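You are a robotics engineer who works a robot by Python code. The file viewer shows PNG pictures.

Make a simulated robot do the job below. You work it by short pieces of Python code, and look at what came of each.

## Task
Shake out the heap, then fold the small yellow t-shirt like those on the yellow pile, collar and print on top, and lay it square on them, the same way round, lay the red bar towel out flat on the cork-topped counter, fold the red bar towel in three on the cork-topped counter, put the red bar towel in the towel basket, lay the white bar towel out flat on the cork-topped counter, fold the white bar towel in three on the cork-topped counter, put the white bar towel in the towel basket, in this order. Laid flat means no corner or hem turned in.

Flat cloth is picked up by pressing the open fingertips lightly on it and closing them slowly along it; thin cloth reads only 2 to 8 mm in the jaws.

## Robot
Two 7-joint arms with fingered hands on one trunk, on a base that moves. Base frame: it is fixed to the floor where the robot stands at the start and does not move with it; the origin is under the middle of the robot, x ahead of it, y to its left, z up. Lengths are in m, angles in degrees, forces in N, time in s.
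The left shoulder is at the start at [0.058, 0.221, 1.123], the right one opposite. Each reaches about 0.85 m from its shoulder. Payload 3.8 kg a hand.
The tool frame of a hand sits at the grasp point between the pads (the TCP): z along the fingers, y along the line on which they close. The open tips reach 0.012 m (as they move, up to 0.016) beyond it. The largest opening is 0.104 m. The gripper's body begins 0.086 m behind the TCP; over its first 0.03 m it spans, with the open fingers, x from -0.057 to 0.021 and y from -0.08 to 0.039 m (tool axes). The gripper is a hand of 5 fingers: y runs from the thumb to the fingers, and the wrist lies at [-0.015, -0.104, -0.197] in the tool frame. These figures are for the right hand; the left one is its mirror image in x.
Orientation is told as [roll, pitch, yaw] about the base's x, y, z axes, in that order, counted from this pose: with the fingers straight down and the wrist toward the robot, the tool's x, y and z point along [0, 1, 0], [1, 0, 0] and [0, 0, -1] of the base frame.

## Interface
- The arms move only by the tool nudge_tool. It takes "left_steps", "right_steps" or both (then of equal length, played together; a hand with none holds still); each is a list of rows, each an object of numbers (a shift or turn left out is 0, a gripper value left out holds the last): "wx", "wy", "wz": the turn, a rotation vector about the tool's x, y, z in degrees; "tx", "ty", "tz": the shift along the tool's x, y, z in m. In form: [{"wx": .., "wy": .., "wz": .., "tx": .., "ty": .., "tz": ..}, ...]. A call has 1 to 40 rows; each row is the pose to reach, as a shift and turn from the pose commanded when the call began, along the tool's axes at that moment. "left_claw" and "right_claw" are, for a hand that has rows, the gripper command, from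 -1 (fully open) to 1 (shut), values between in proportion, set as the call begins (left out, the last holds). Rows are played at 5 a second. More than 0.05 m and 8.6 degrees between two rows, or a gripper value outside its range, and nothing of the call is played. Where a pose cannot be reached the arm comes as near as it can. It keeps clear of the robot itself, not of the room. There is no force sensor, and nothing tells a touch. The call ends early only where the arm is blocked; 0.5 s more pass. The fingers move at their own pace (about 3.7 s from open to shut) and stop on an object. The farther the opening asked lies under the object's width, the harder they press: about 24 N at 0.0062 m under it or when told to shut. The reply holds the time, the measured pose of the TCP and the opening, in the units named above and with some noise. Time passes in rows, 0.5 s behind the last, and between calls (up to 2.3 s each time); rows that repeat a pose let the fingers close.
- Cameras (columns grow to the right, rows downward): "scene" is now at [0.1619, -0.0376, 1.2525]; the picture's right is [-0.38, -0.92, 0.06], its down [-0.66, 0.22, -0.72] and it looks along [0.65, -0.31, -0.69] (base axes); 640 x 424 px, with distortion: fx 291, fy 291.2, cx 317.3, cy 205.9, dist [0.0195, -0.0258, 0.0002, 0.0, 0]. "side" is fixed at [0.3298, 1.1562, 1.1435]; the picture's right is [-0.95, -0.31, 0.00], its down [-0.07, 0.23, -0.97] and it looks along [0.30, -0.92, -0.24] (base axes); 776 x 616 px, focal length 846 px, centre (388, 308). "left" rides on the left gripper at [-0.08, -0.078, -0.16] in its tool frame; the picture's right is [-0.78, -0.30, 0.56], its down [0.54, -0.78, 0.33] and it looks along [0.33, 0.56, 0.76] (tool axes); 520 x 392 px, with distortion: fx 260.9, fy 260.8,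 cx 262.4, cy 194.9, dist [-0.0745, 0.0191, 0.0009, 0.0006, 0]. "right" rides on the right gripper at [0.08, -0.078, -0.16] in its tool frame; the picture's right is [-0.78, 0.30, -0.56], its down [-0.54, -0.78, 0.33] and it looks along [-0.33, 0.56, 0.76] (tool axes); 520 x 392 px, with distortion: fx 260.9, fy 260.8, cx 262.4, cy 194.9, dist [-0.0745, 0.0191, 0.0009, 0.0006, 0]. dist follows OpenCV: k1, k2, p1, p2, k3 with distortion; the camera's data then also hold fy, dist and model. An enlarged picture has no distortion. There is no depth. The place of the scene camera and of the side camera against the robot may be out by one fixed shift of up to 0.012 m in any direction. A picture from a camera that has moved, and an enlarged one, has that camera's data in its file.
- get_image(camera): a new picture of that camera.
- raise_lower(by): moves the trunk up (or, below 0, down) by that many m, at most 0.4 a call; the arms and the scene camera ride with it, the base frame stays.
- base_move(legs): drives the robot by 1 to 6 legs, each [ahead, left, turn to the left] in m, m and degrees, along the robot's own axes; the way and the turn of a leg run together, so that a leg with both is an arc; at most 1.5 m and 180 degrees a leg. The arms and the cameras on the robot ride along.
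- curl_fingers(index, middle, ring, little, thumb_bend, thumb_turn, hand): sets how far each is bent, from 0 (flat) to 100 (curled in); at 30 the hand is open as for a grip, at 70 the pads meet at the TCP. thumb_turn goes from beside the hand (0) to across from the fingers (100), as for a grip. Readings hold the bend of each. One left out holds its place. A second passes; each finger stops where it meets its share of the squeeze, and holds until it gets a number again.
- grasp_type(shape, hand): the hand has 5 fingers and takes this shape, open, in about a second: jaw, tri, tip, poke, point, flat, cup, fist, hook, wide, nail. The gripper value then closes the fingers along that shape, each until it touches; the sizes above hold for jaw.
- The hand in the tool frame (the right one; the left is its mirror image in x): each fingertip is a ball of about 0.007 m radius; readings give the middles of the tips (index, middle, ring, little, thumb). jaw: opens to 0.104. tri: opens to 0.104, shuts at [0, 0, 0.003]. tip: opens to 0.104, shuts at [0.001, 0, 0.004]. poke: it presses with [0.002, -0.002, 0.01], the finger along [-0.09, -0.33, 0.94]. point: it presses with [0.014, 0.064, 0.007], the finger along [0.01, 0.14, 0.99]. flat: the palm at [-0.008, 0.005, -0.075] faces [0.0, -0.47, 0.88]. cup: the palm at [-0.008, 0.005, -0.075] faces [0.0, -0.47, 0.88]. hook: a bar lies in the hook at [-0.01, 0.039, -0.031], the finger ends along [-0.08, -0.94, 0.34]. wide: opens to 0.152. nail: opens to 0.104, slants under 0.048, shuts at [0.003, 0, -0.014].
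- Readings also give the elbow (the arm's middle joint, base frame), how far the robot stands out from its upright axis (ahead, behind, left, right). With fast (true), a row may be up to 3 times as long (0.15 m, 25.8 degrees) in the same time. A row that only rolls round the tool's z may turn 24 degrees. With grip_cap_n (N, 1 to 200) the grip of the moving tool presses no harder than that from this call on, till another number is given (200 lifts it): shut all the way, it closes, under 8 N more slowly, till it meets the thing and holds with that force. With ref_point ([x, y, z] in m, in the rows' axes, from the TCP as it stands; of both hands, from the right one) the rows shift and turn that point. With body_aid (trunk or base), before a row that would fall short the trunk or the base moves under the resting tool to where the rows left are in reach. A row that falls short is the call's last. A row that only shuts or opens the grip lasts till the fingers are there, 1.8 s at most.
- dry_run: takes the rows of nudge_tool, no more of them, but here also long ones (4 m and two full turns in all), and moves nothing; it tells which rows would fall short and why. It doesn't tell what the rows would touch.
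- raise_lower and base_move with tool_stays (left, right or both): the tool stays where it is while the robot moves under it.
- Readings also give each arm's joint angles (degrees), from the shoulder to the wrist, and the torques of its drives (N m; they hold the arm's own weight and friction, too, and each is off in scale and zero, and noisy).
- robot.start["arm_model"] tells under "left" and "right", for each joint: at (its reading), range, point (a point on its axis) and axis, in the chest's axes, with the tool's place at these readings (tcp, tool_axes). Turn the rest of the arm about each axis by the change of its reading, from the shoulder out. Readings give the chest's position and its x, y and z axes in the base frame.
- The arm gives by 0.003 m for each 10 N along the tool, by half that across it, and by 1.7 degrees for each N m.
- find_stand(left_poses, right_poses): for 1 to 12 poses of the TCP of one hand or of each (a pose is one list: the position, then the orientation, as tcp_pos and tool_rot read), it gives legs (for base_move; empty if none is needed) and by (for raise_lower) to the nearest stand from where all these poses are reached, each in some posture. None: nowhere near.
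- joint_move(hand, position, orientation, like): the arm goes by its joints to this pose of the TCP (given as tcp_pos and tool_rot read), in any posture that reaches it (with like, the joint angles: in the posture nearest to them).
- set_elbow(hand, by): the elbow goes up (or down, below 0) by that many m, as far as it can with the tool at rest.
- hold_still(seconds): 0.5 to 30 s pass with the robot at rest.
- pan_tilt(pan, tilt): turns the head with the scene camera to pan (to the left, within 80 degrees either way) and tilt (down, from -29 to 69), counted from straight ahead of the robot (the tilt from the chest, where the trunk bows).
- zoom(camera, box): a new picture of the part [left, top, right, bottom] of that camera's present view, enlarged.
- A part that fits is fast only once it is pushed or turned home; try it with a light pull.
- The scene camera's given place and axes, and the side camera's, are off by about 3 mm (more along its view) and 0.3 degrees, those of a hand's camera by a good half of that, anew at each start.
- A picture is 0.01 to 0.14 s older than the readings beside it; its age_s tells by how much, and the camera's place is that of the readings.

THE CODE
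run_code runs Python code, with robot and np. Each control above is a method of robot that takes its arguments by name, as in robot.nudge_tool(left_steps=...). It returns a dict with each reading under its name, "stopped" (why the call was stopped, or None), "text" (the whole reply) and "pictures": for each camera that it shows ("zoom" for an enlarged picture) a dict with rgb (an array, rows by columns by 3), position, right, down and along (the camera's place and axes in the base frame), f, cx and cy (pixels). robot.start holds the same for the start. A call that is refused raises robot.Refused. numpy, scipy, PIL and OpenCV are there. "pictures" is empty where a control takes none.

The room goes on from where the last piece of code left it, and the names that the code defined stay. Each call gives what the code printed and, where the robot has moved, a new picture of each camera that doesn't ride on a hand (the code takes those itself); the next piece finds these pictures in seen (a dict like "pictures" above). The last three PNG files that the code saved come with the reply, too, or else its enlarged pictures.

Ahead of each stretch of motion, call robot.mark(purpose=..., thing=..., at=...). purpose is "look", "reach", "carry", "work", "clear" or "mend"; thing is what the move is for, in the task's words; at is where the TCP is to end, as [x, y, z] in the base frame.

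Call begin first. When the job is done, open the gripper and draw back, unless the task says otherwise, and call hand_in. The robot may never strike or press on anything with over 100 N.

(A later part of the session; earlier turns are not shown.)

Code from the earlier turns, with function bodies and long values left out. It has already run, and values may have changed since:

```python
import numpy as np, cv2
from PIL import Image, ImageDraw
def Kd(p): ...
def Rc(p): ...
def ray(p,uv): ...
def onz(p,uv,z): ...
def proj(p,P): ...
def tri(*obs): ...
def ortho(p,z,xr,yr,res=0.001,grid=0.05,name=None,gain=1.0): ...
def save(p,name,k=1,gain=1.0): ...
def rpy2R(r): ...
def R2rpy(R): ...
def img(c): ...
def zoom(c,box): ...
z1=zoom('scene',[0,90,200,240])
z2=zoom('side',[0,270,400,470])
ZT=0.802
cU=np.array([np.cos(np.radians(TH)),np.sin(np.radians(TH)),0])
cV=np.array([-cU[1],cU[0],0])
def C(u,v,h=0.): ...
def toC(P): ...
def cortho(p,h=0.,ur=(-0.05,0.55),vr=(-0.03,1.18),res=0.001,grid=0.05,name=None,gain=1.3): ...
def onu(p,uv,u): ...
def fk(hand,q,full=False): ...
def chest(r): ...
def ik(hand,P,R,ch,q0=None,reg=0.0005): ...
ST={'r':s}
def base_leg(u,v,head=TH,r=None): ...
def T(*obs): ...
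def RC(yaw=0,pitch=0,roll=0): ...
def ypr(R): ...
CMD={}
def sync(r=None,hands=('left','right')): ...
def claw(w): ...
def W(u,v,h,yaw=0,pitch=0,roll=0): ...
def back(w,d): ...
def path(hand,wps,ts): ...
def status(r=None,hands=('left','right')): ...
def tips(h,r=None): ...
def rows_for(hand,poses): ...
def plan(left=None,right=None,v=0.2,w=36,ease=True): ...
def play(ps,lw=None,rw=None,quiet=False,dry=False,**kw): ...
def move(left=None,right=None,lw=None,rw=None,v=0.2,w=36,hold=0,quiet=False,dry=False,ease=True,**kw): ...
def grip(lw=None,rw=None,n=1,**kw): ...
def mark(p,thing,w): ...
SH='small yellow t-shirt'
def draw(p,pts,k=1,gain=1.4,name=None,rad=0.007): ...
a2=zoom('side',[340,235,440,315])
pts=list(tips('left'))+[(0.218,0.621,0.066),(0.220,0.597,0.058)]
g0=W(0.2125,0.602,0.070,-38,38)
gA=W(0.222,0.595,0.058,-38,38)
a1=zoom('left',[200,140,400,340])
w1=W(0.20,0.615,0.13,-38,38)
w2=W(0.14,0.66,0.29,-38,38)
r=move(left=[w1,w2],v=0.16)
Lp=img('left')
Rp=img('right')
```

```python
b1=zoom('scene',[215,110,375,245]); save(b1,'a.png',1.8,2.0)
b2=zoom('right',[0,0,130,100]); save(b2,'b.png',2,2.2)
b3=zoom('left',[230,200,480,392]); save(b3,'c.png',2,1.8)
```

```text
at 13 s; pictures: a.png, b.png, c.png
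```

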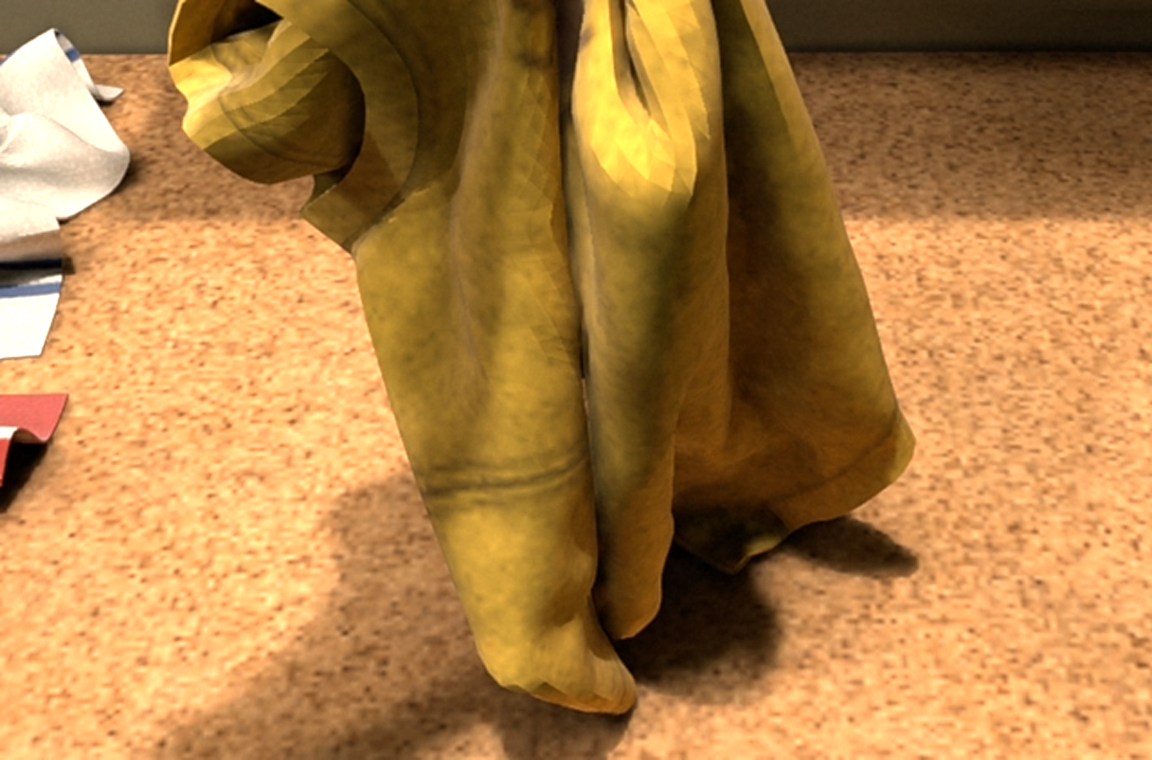

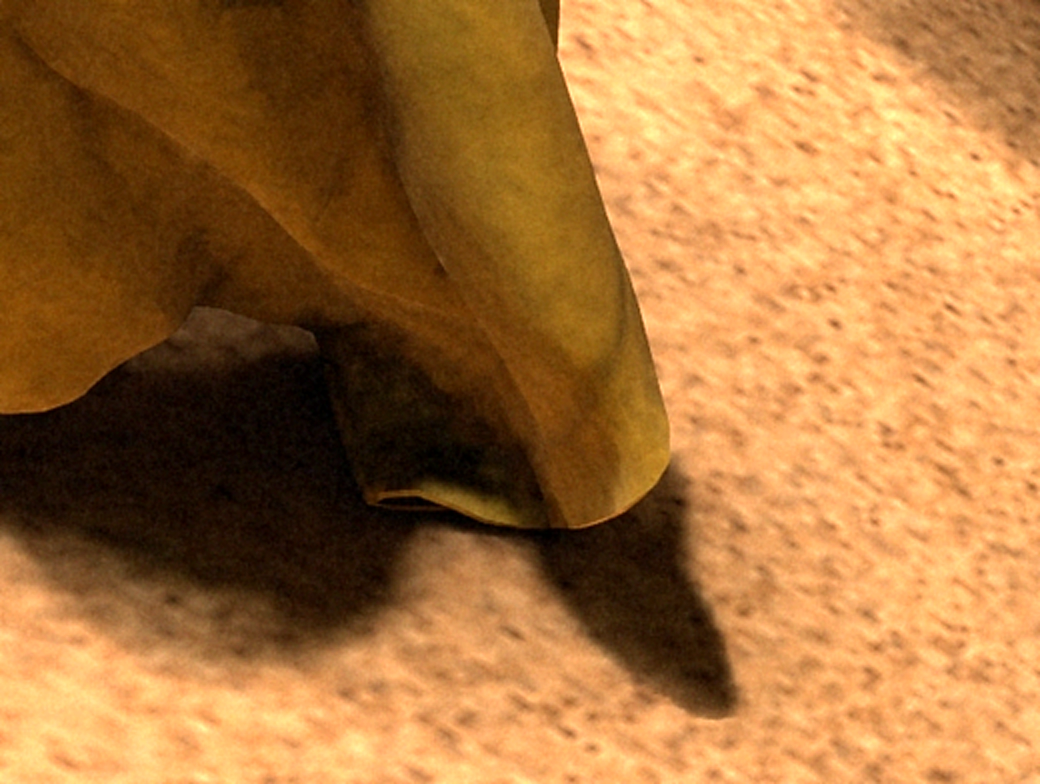

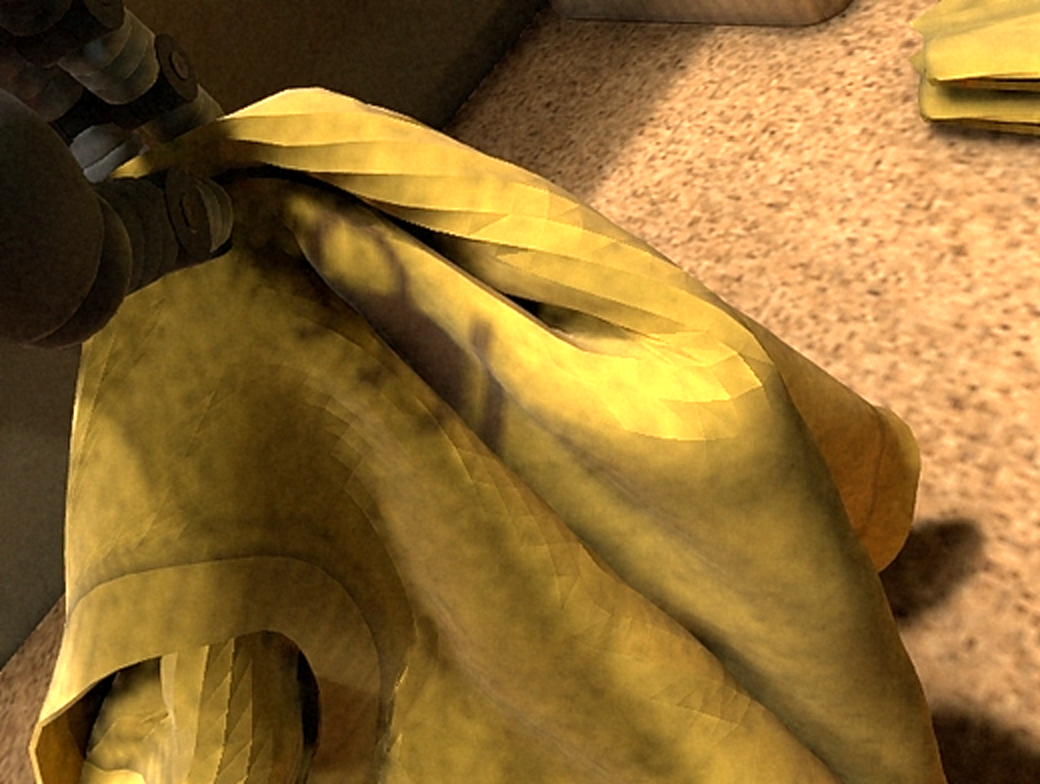

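```python
print('tip',T((b1,(737,572),1.8),(b2,(368,500),2)))
print('right bulge',T((b1,(915,445),1.8),(b3,(920,470),2)))
print('right bulge2',T((b1,(900,410),1.8),(b3,(895,412),2)))
print('low',T((b1,(800,527),1.8),(b2,(560,527),2)),T((b1,(910,465),1.8),(b2,(560,527),2)))
print('sleeve tip on z0',toC(onz(b1,(630/1.8,712/1.8),ZT+0.0)),toC(onz(b1,(630/1.8,712/1.8),ZT+0.03)))
b4=zoom('right',[0,0,200,150]); save(b4,'a.png',2,2.6)
b5=zoom('side',[325,130,465,250]); save(b5,'b.png',1.3,1.8)
b6=zoom('scene',[210,50,370,170]); save(b6,'c.png',1.8,2.2)
```

```text
tip (array([0.1448, 0.6094, 0.0063]), [0.0033, 0.0033])
right bulge (array([0.1332, 0.5569, 0.0704]), [0.0061, 0.0061])
right bulge2 (array([0.126, 0.561, 0.097]), [0.0012, 0.0012])
low (array([0.1646, 0.586 , 0.0084]), [0.0032, 0.0032]) (array([0.1243, 0.5543, 0.073 ]), [0.0022, 0.0022])
sleeve tip on z0 [0.084  0.6456 0.    ] [0.0618 0.6441 0.03  ]
at 13 s; pictures: a.png, b.png, c.png
```

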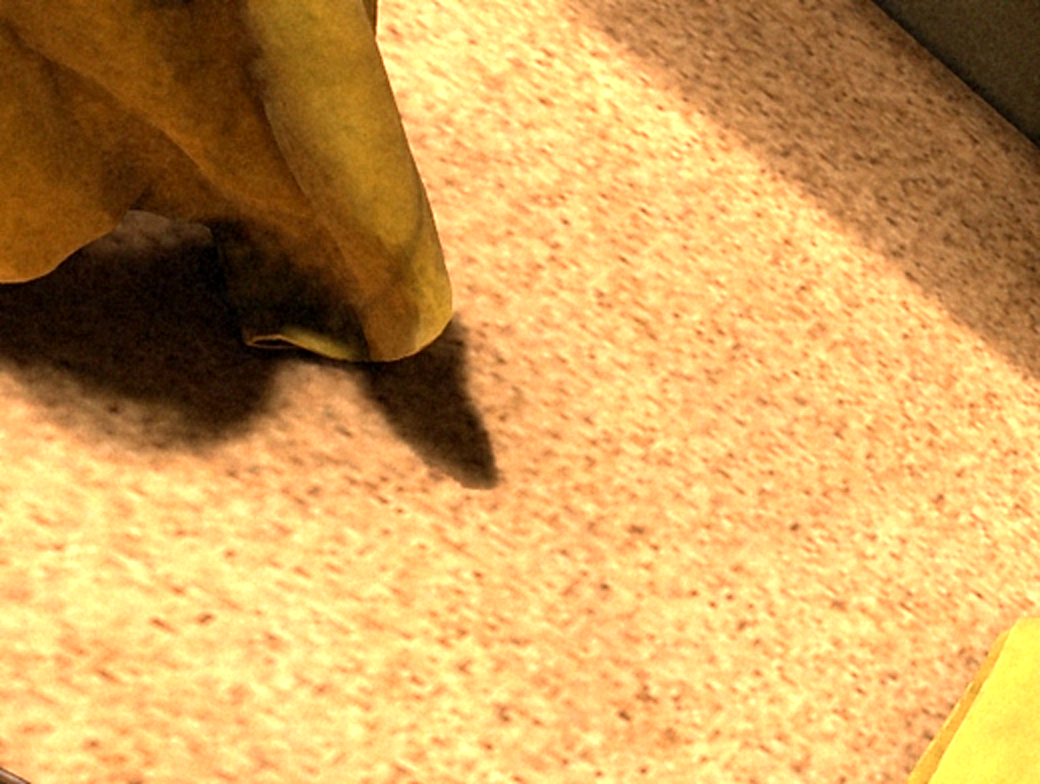

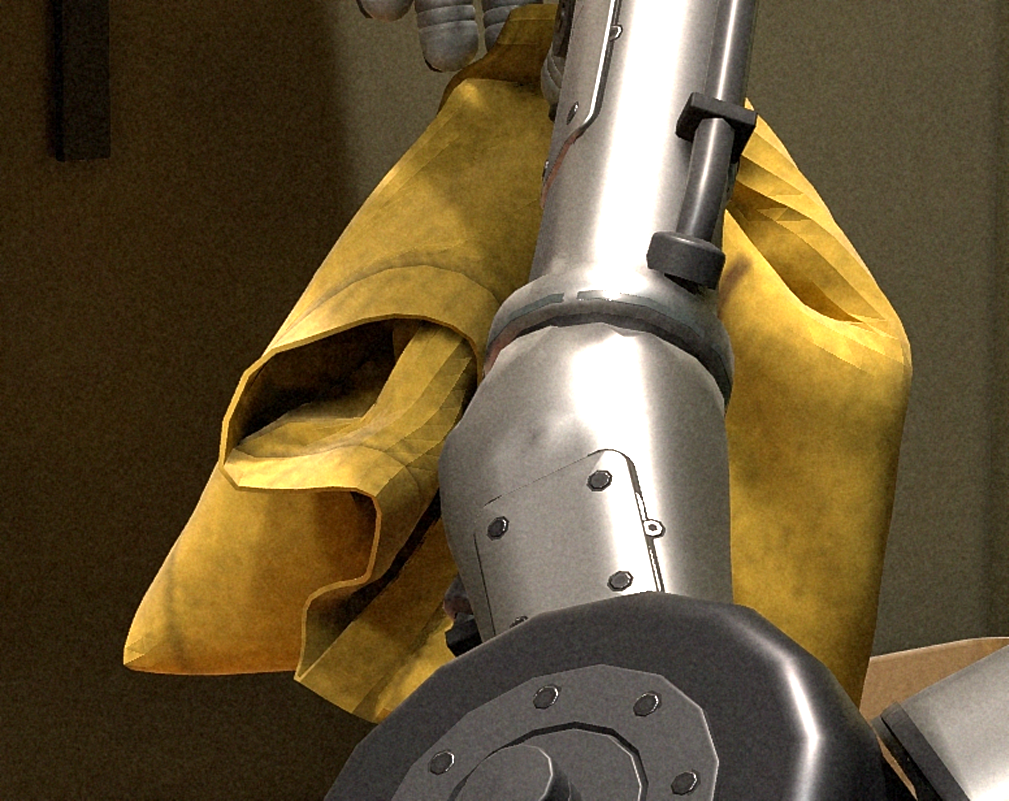

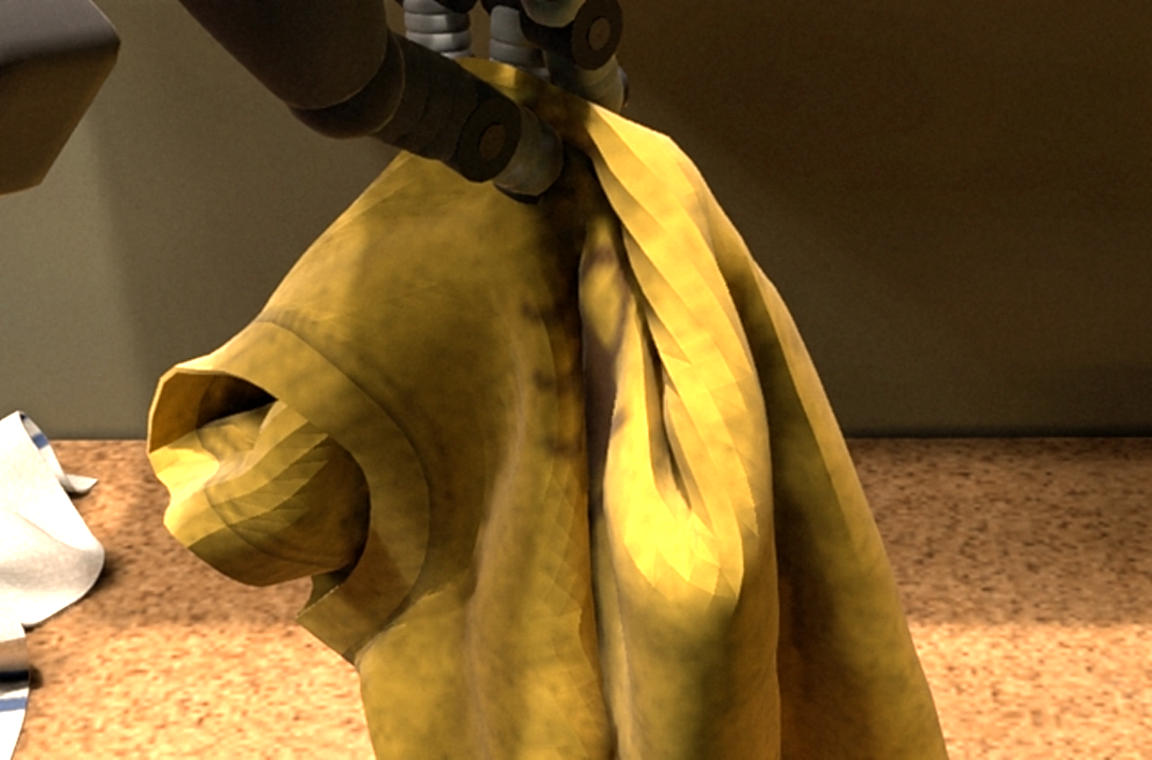

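```python
def Rzy(z,y):
    z=np.array(z,float); z=z[0]*cU+z[1]*cV+[0,0,z[2]]; z/=np.linalg.norm(z)
    y=np.array(y,float); y=y[0]*cU+y[1]*cV+[0,0,y[2]]; y-=z*(y@z); y/=np.linalg.norm(y)
    return np.array([np.cross(y,z),y,z]).T
def WZ(p,z,y): return (C(*p),Rzy(z,y))
def wrist(h,w): return toC(w[0]+w[1]@np.array([-0.015 if h=='right' else 0.015,-0.104,-0.197]))
def camp(h,w): return toC(w[0]+w[1]@np.array([0.08 if h=='right' else -0.08,-0.078,-0.16]))
rp=WZ((0.11,0.48,0.17),(0.15,0.95,-0.15),(1,0,0.1))
print(wrist('right',rp),camp('right',rp),ypr(rp[1]))
lp=W(0.13,0.66,0.47,-38,42)
d=move(left=[lp],right=[rp],dry=True)
ch=chest(ST['r']); print(ik('right',*rp,ch,ST['r']['right_joint angles']), ik('left',*lp,ch,ST['r']['left_joint angles']))
print(toC(CMD['right'][0]))
```

```text
[-0.0211  0.2993  0.173 ] [0.0008 0.3481 0.2636] [-7.9  7.  81.1]
dry 13 rows: every row is in reach
left 
(array([ 10.32258788,  14.94544981,  10.14967581, 116.23443041,
        79.95167266, -55.07418481,  27.26427136]), np.float64(8.372626795498417e-06), np.float64(0.0019480248567872198)) (array([ 81.77761704,  25.67492436, -24.43940933, 111.55976961,
        53.4368532 , -77.28067241,  20.24622263]), np.float64(1.02667142946636e-06), np.float64(0.00016000882684259304))
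[-0.0334  0.2979  0.2368]
at 13 s; pictures: scene, side
```

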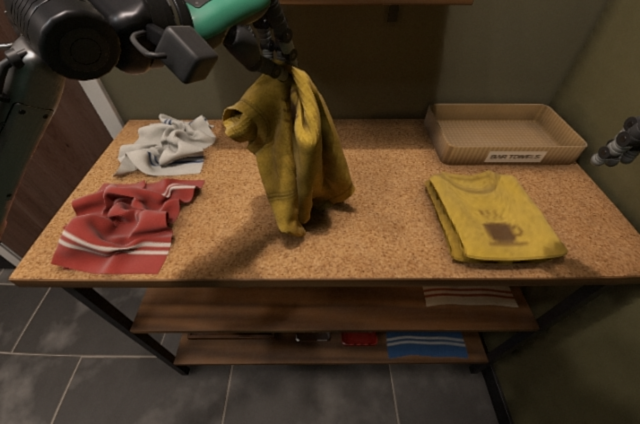

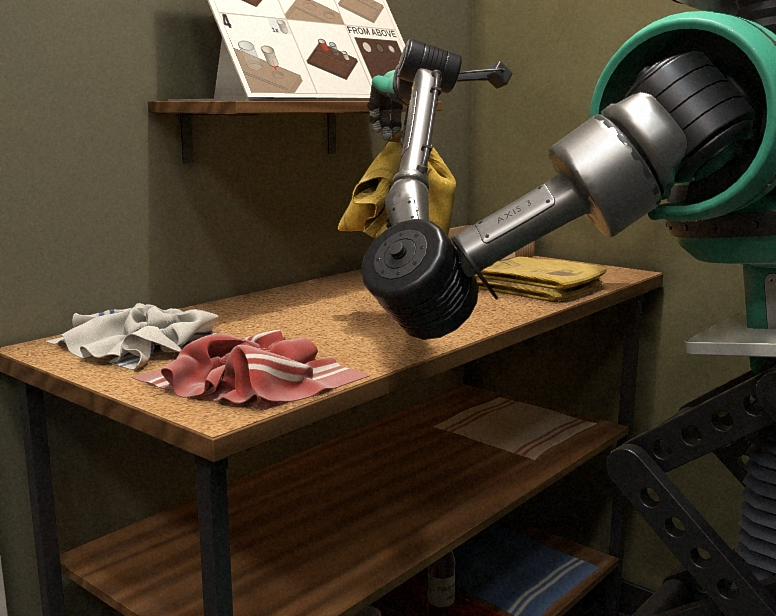

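```python
rp=WZ((0.11,0.48,0.19),(0.15,0.95,-0.1),(1,0,0.1)); lp=W(0.13,0.66,0.49,-38,42)
mark('reach',SH,rp)
r=move(left=[lp],right=[rp],rw=0.06,hold=2)
c1=zoom('scene',[140,0,460,215]); save(c1,'a.png',1.7,2.0)
Rp=img('right'); save(Rp,'b.png',2,1.8)
c2=zoom('side',[280,0,560,260]); save(c2,'c.png',1.2,1.6)
```

```text
t 16.9
left tcp [0.1298 0.6601 0.49  ] ypr [-38.2  41.9   0.1] err [-0.1  0.2  0. ] open 0.0 elb [-0.08  0.96  0.28] q [86, 26, -25, 109, 55, -78, 20]
right tcp [0.1095 0.4792 0.1902] ypr [-8.3  6.7 84. ] err [-0.8 -0.6  0.2] open 0.0596 elb [-0.32  0.32  0.04] q [11, 15, 10, 117, 81, -54, 30]
at 17 s; pictures: scene, side, a.png, b.png, c.png
```

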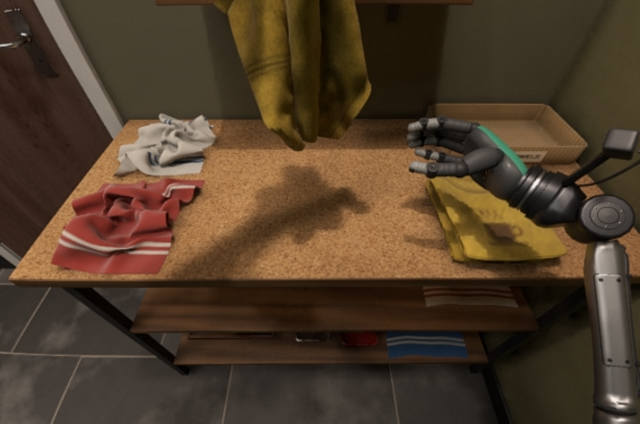

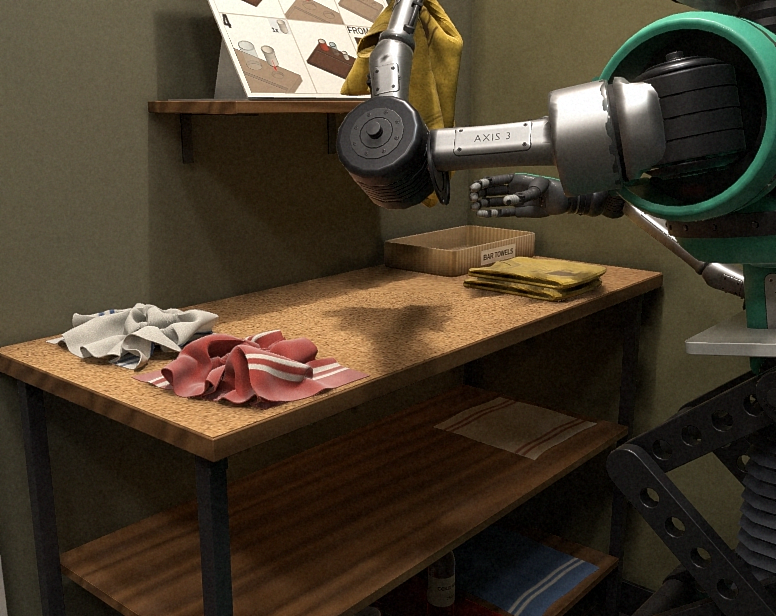

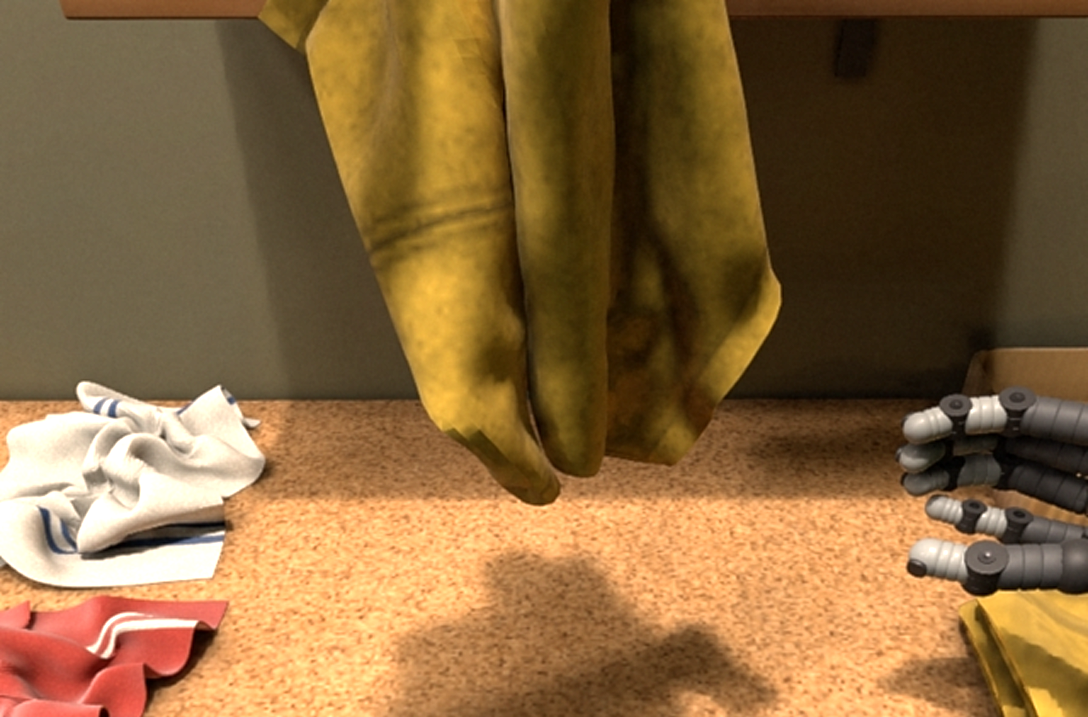

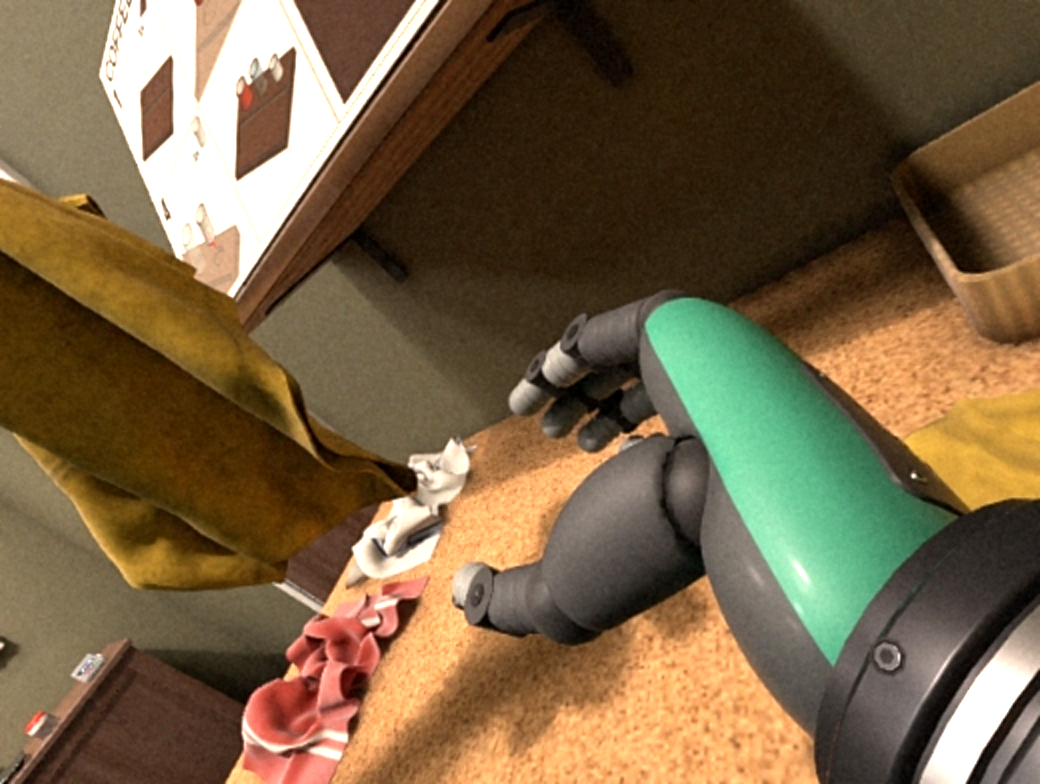

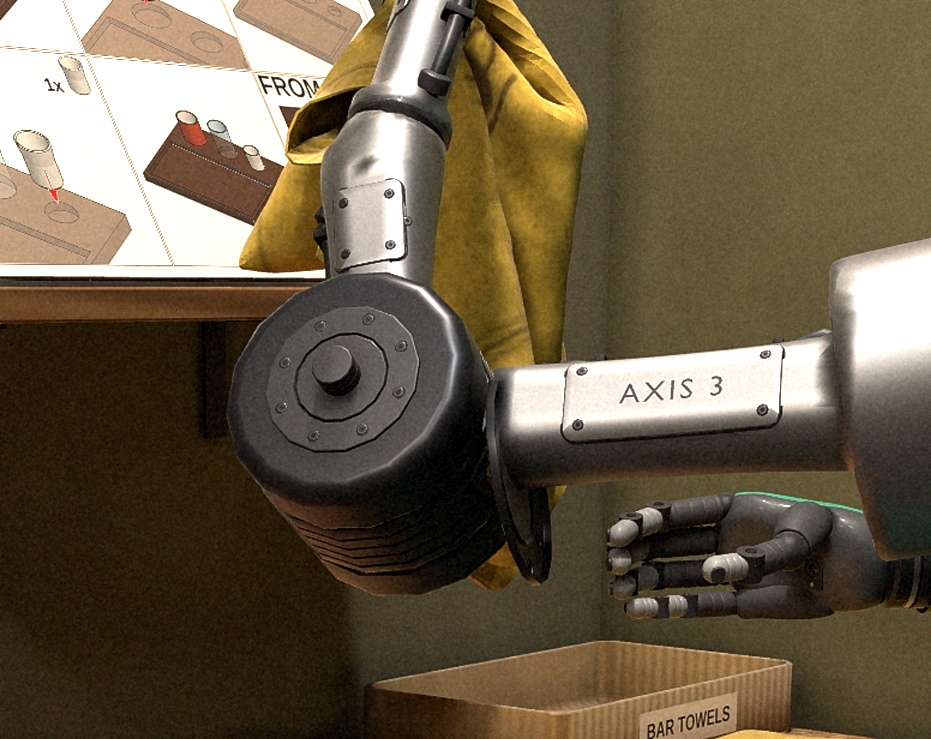

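```python
d1=zoom('right',[0,90,240,300]); save(d1,'a.png',2,2.4)
d2=zoom('scene',[280,50,400,160]); save(d2,'b.png',1.8,2.8)
d3=zoom('left',[230,190,520,392]); save(d3,'c.png',2,1.8)
print(T((c1,(672,463),1.7),(Rp,(414,482),2)))
```

```text
(array([0.1493, 0.588 , 0.18  ]), [0.0054, 0.0054])
at 17 s; pictures: a.png, b.png, c.png
```

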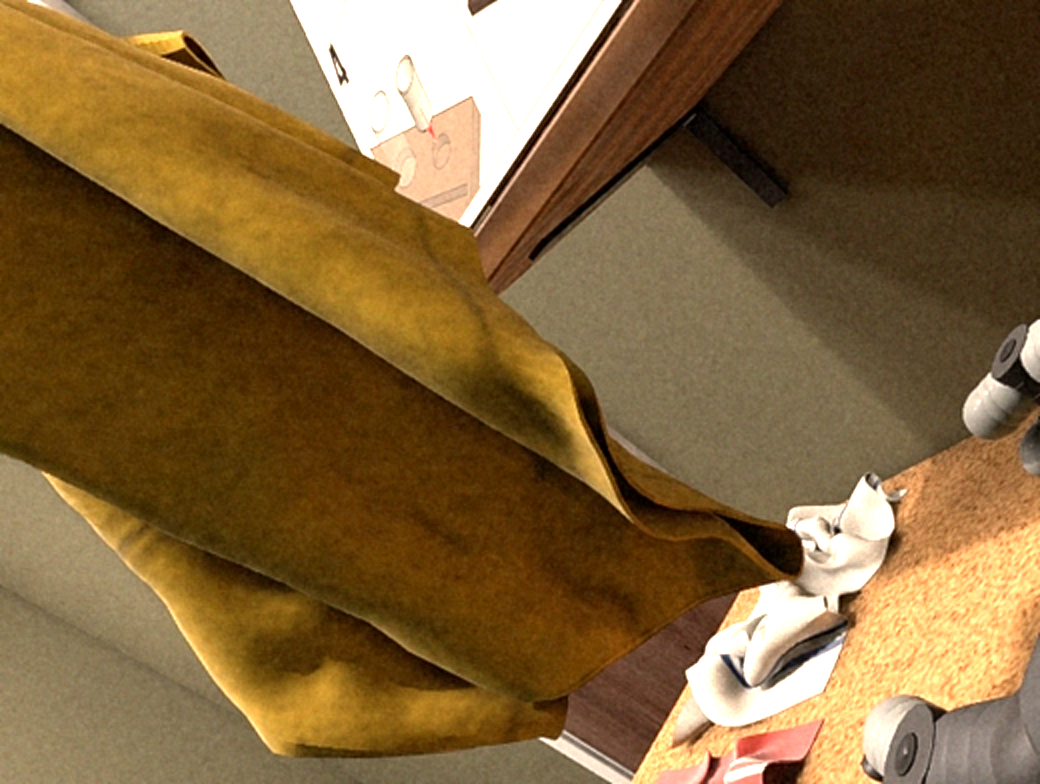

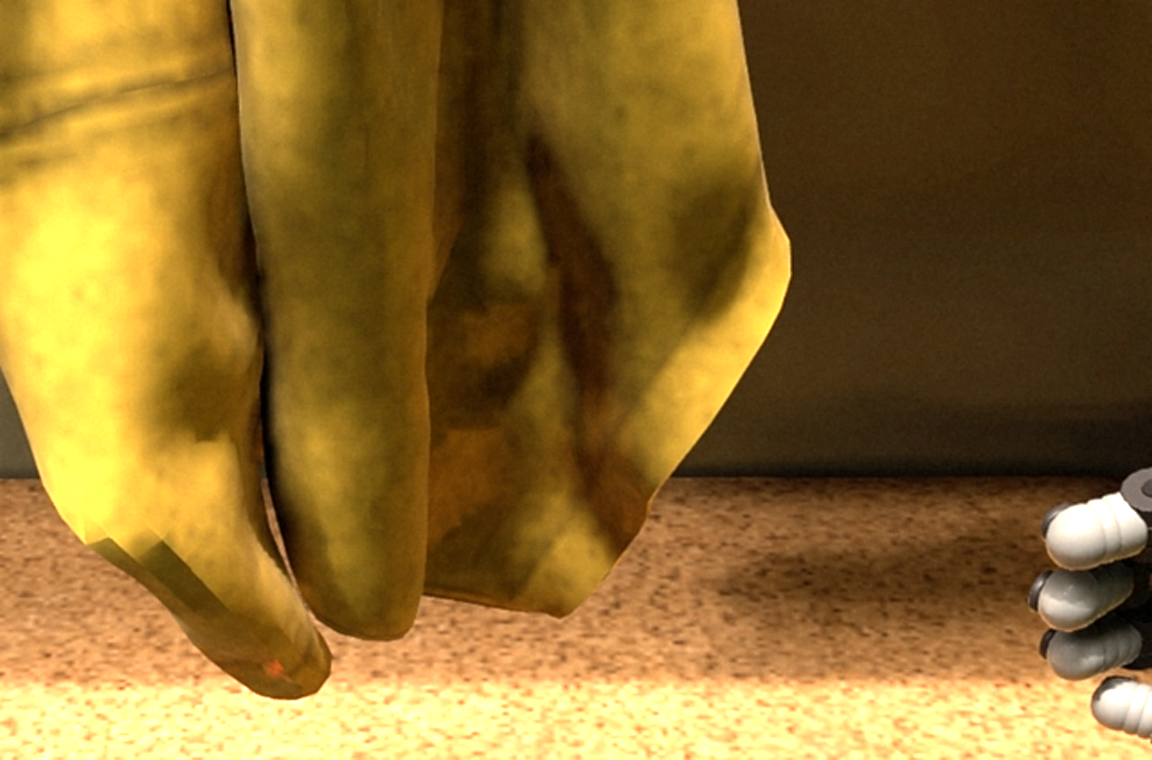

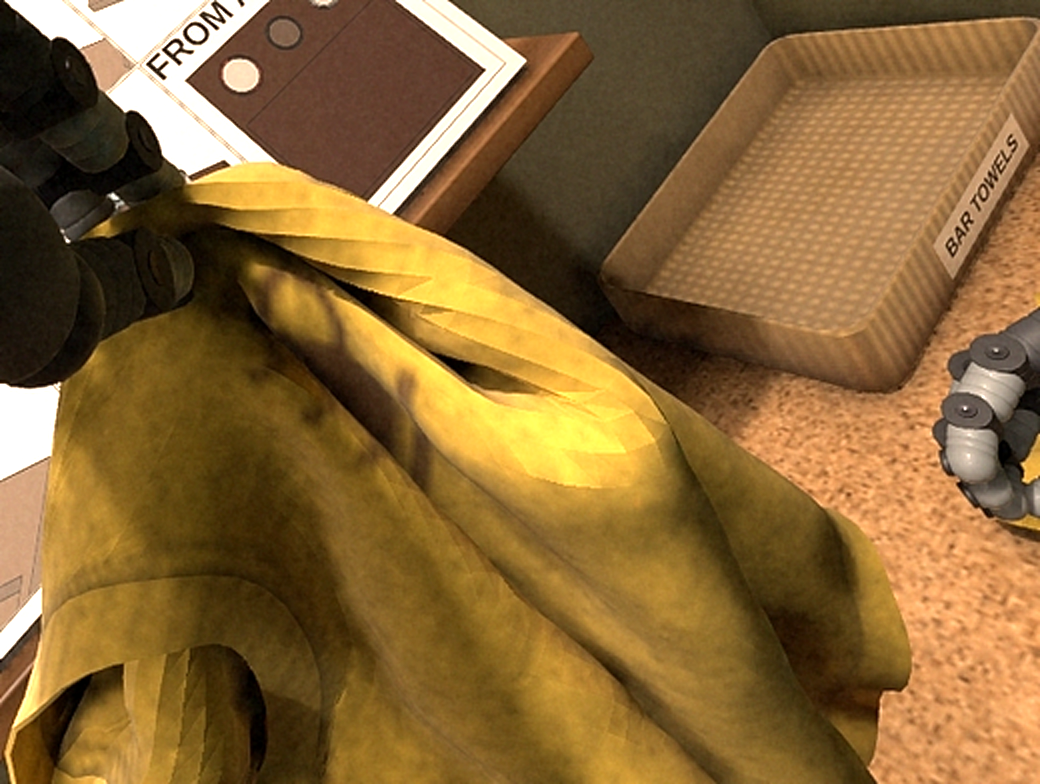

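```python
d1=zoom('right',[0,90,240,300]); d2=zoom('scene',[280,50,400,160]); save(d1,'a.png',2,2.4); save(d2,'b.png',1.8,2.8)
def epi(pa,uva,ka,pb,kb,rng=(0.2,0.7)):
    o,v=ray(pa,(uva[0]/ka,uva[1]/ka)); ts=np.arange(rng[0],rng[1],0.02)
    return [(toC(o+t*v).round(3).tolist(),(proj(pb,o+t*v)[0]*kb).round().tolist()) for t in ts]
for q in [(568,616),(650,510),(790,255),(400,638)]:
    print(q); 
    for e in epi(d2,q,1.8,d1,2,(0.36,0.52)): print('   ',e)
```

```text
(568, 616)
    ([0.05, 0.596, 0.24], [400.0, 768.0])
    ([0.067, 0.595, 0.229], [493.0, 727.0])
    ([0.083, 0.593, 0.218], [575.0, 692.0])
    ([0.1, 0.592, 0.206], [647.0, 660.0])
    ([0.116, 0.59, 0.195], [712.0, 632.0])
    ([0.132, 0.588, 0.184], [770.0, 607.0])
    ([0.149, 0.587, 0.172], [822.0, 584.0])
    ([0.165, 0.585, 0.161], [869.0, 563.0])
    ([0.182, 0.584, 0.149], [912.0, 545.0])
(650, 510)
    ([0.059, 0.582, 0.256], [383.0, 688.0])
    ([0.076, 0.58, 0.245], [480.0, 647.0])
    ([0.093, 0.578, 0.235], [565.0, 611.0])
    ([0.11, 0.576, 0.224], [640.0, 579.0])
    ([0.127, 0.573, 0.214], [707.0, 550.0])
    ([0.144, 0.571, 0.203], [767.0, 525.0])
    ([0.16, 0.569, 0.193], [821.0, 502.0])
    ([0.177, 0.566, 0.182], [870.0, 481.0])
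    ([0.194, 0.564, 0.172], [915.0, 462.0])
(790, 255)
    ([0.076, 0.562, 0.292], [308.0, 501.0])
    ([0.093, 0.558, 0.284], [413.0, 459.0])
    ([0.111, 0.554, 0.275], [505.0, 423.0])
    ([0.129, 0.551, 0.267], [587.0, 391.0])
    ([0.147, 0.548, 0.258], [659.0, 362.0])
    ([0.165, 0.544, 0.25], [724.0, 337.0])
    ([0.182, 0.541, 0.242], [783.0, 314.0])
    ([0.2, 0.537, 0.233], [835.0, 293.0])
    ([0.218, 0.534, 0.225], [883.0, 274.0])
(400, 638)
    ([0.049, 0.625, 0.237], [378.0, 794.0])
    ([0.066, 0.625, 0.225], [463.0, 756.0])
    ([0.082, 0.626, 0.214], [539.0, 723.0])
    ([0.098, 0.626, 0.202], [606.0, 694.0])
    ([0.115, 0.626, 0.19], [665.0, 667.0])
    ([0.131, 0.626, 0.179], [719.0, 644.0])
    ([0.147, 0.626, 0.167], [767.0, 623.0])
    ([0.164, 0.626, 0.156], [811.0, 603.0])
    ([0.18, 0.626, 0.144], [851.0, 586.0])
at 17 s; pictures: a.png, b.png
```

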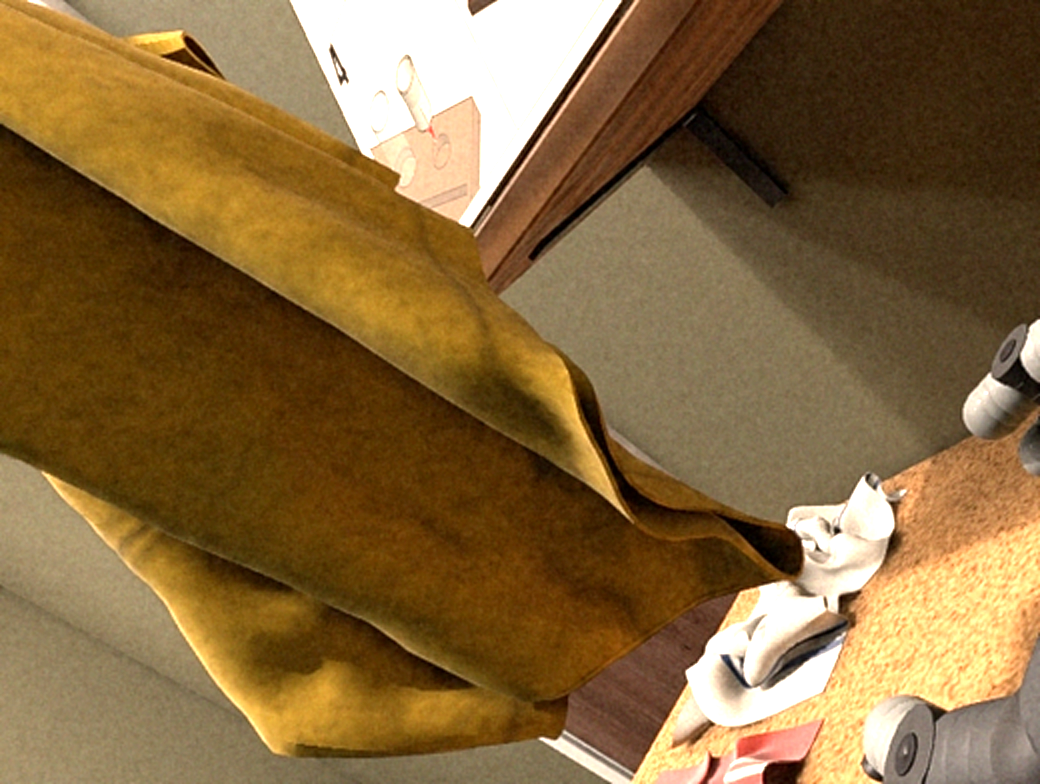

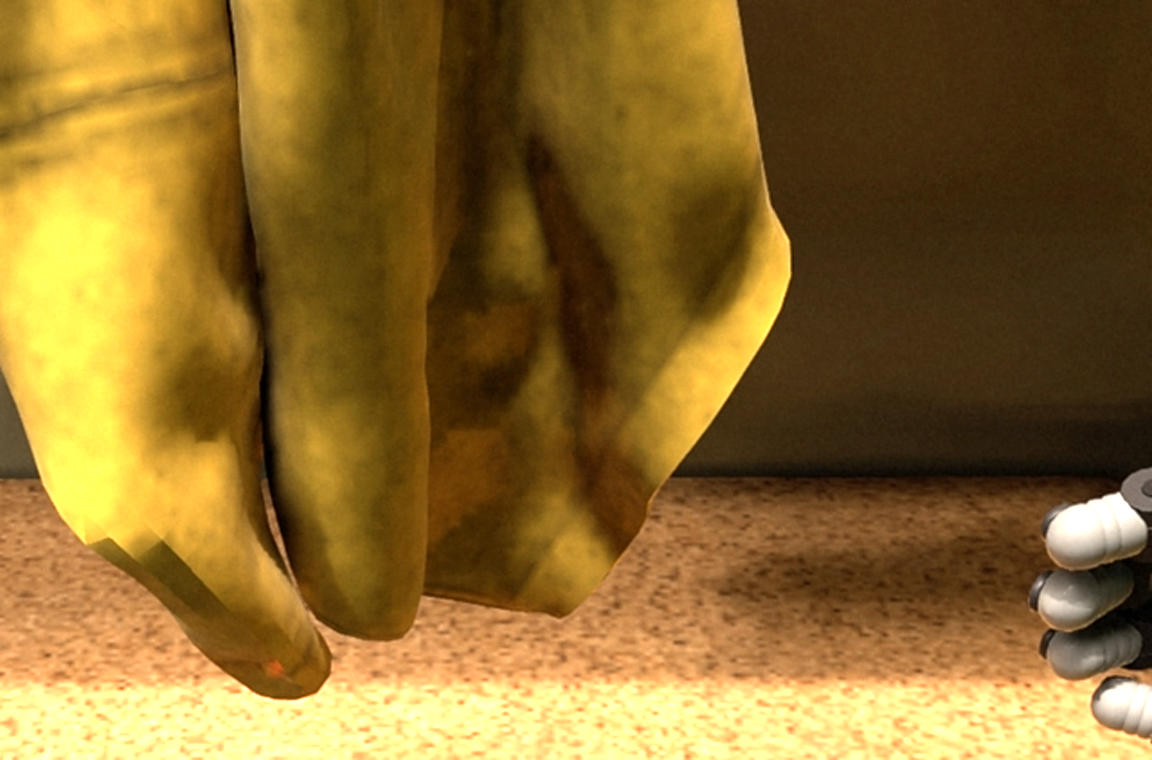

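```python
e1=zoom('scene',[395,105,495,185]); e2=zoom('side',[460,160,560,235])
draw(e1,tips('right'),1.6,1.2,'a.png'); draw(e2,tips('right'),1.3,1.4,'b.png'); print(tips('right'))
e3=zoom('right',[210,150,370,330]); draw(e3,tips('right'),2,1.4,'c.png');
```

```text
[[0.1459 0.4788 0.2001]
 [0.1471 0.4766 0.1826]
 [0.1492 0.4708 0.1682]
 [0.1475 0.4583 0.1555]
 [0.0723 0.4882 0.1853]]
at 17 s; pictures: a.png, b.png, c.png
```

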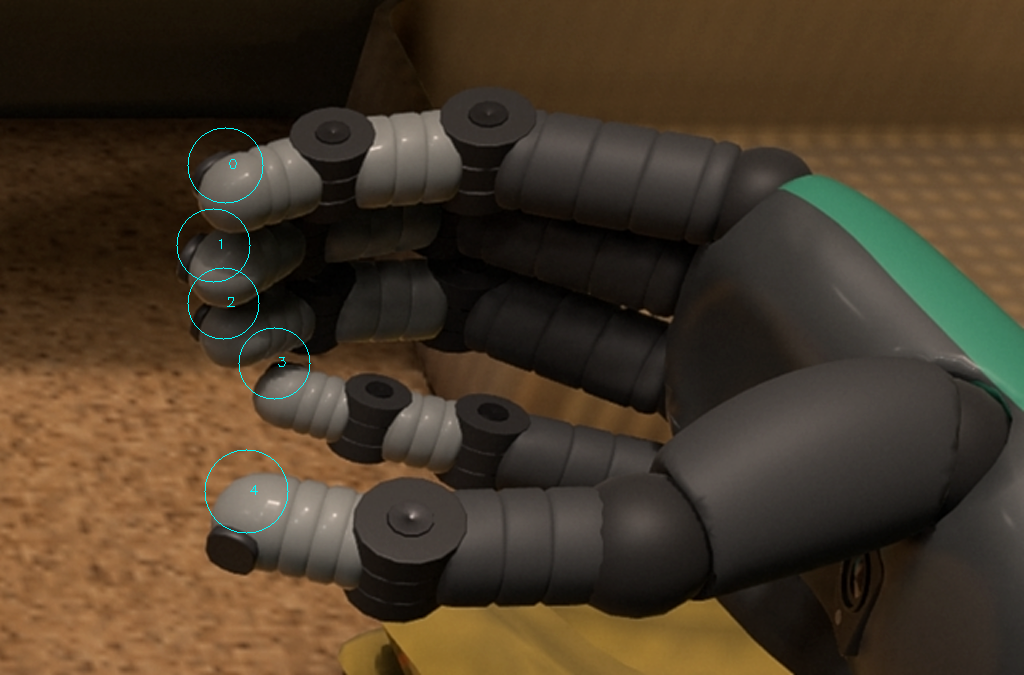

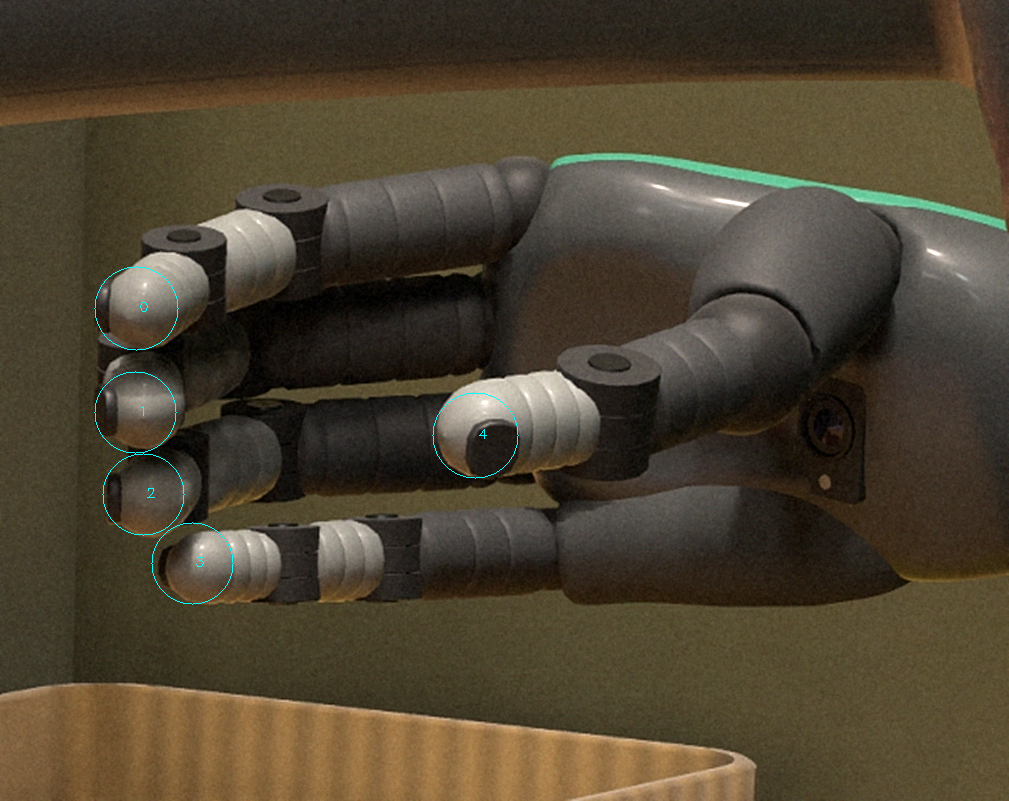

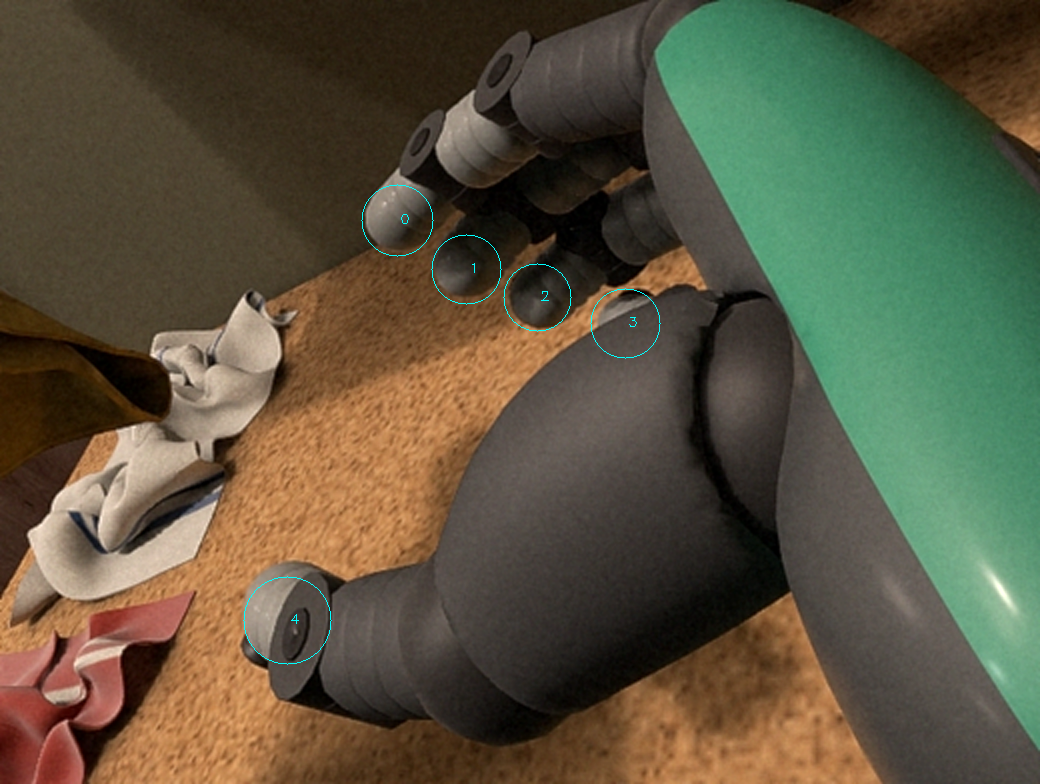

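```python
SC_SHIFT=-0.0056*np.array(e1['down'])-0.0015*np.array(e1['right']); print(SC_SHIFT)
def fix(p,c):
    if c=='scene' and not p.get('fixed'):
        p=dict(p); p['position']=np.array(p['position'])+SC_SHIFT; p['fixed']=True
    return p
def img(c): return fix(robot.get_image(camera=c)['pictures'][c],c)
def zoom(c,box): return fix(robot.zoom(camera=c,box=[int(b) for b in box])['pictures']['zoom'],c)
d2=fix(d2,'scene')
print('B',T((d2,(568,616),1.8),(d1,(798,572),2)))
print('hem1',T((d2,(650,510),1.8),(d1,(725,518),2)))
print('hem2',T((d2,(790,255),1.8),(d1,(565,360),2)))
print('side',T((d2,(400,638),1.8),(d1,(540,700),2)),T((d2,(428,597),1.8),(d1,(680,615),2)))
print('towel corner',T((fix(z1,'scene'),(331,381),1),(z2,(718,319),1)),T((fix(z1,'scene'),(492,194),1),(e3,(192,592),2)))
```

```text
[ 0.0043886  -0.00026085  0.00377944]
B (array([0.1479, 0.5889, 0.1801]), [0.0005, 0.0005])
hem1 (array([0.138 , 0.5739, 0.2137]), [0.0006, 0.0006])
hem2 (array([0.1317, 0.5525, 0.2737]), [0.0021, 0.0021])
side (array([0.0875, 0.6269, 0.2165]), [0.0002, 0.0002]) (array([0.1293, 0.6211, 0.197 ]), [0.0003, 0.0003])
towel corner (array([0.0113, 0.8916, 0.0042]), [0.003, 0.003]) (array([0.2432, 0.8714, 0.0082]), [0.0006, 0.0006])
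at 17 s; pictures: none, as the robot has not moved
```

```python
zz=(-0.15,0.97,0.12); yy=(0.96,0.1,0.25)
gB=WZ((0.137,0.600,0.211),zz,yy); print(wrist('right',gB))
mark('reach',SH,gB)
move(right=[back(gB,0.05),gB],rw=0.045,v=[0.15,0.1])
f1=zoom('right',[100,130,340,330]); save(f1,'a.png',2,2.0)
r=grip(rw=0,n=2); print(r['right_fingertips'])
f1=zoom('right',[100,130,340,330]); save(f1,'b.png',2,2.0)
save(zoom('scene',[240,40,440,190]),'c.png',1.6,2.0)
```

```text
[0.0705 0.3969 0.1464]
t 18.9
right tcp [0.1363 0.5993 0.2114] ypr [ 6.8 14.7 97.3] err [-0.9 -0.4  0.4] open 0.0455 elb [-0.24  0.35  0.06] q [27, 12, -9, 96, 107, -49, 8]
t 21.7
right tcp [0.1364 0.5993 0.2112] ypr [ 6.8 14.7 97.2] err [-0.8 -0.4  0.2] open 0.0 elb [-0.24  0.35  0.06] q [27, 12, -9, 96, 107, -49, 8]
[[0.0059, 0.003, 0.0038], [-0.0102, 0.0059, 0.0044], [-0.0272, -0.0002, 0.0003], [-0.0428, 0.0025, -0.0115], [-0.0005, -0.0105, 0.0033]]
at 23 s; pictures: scene, side, a.png, b.png, c.png
```

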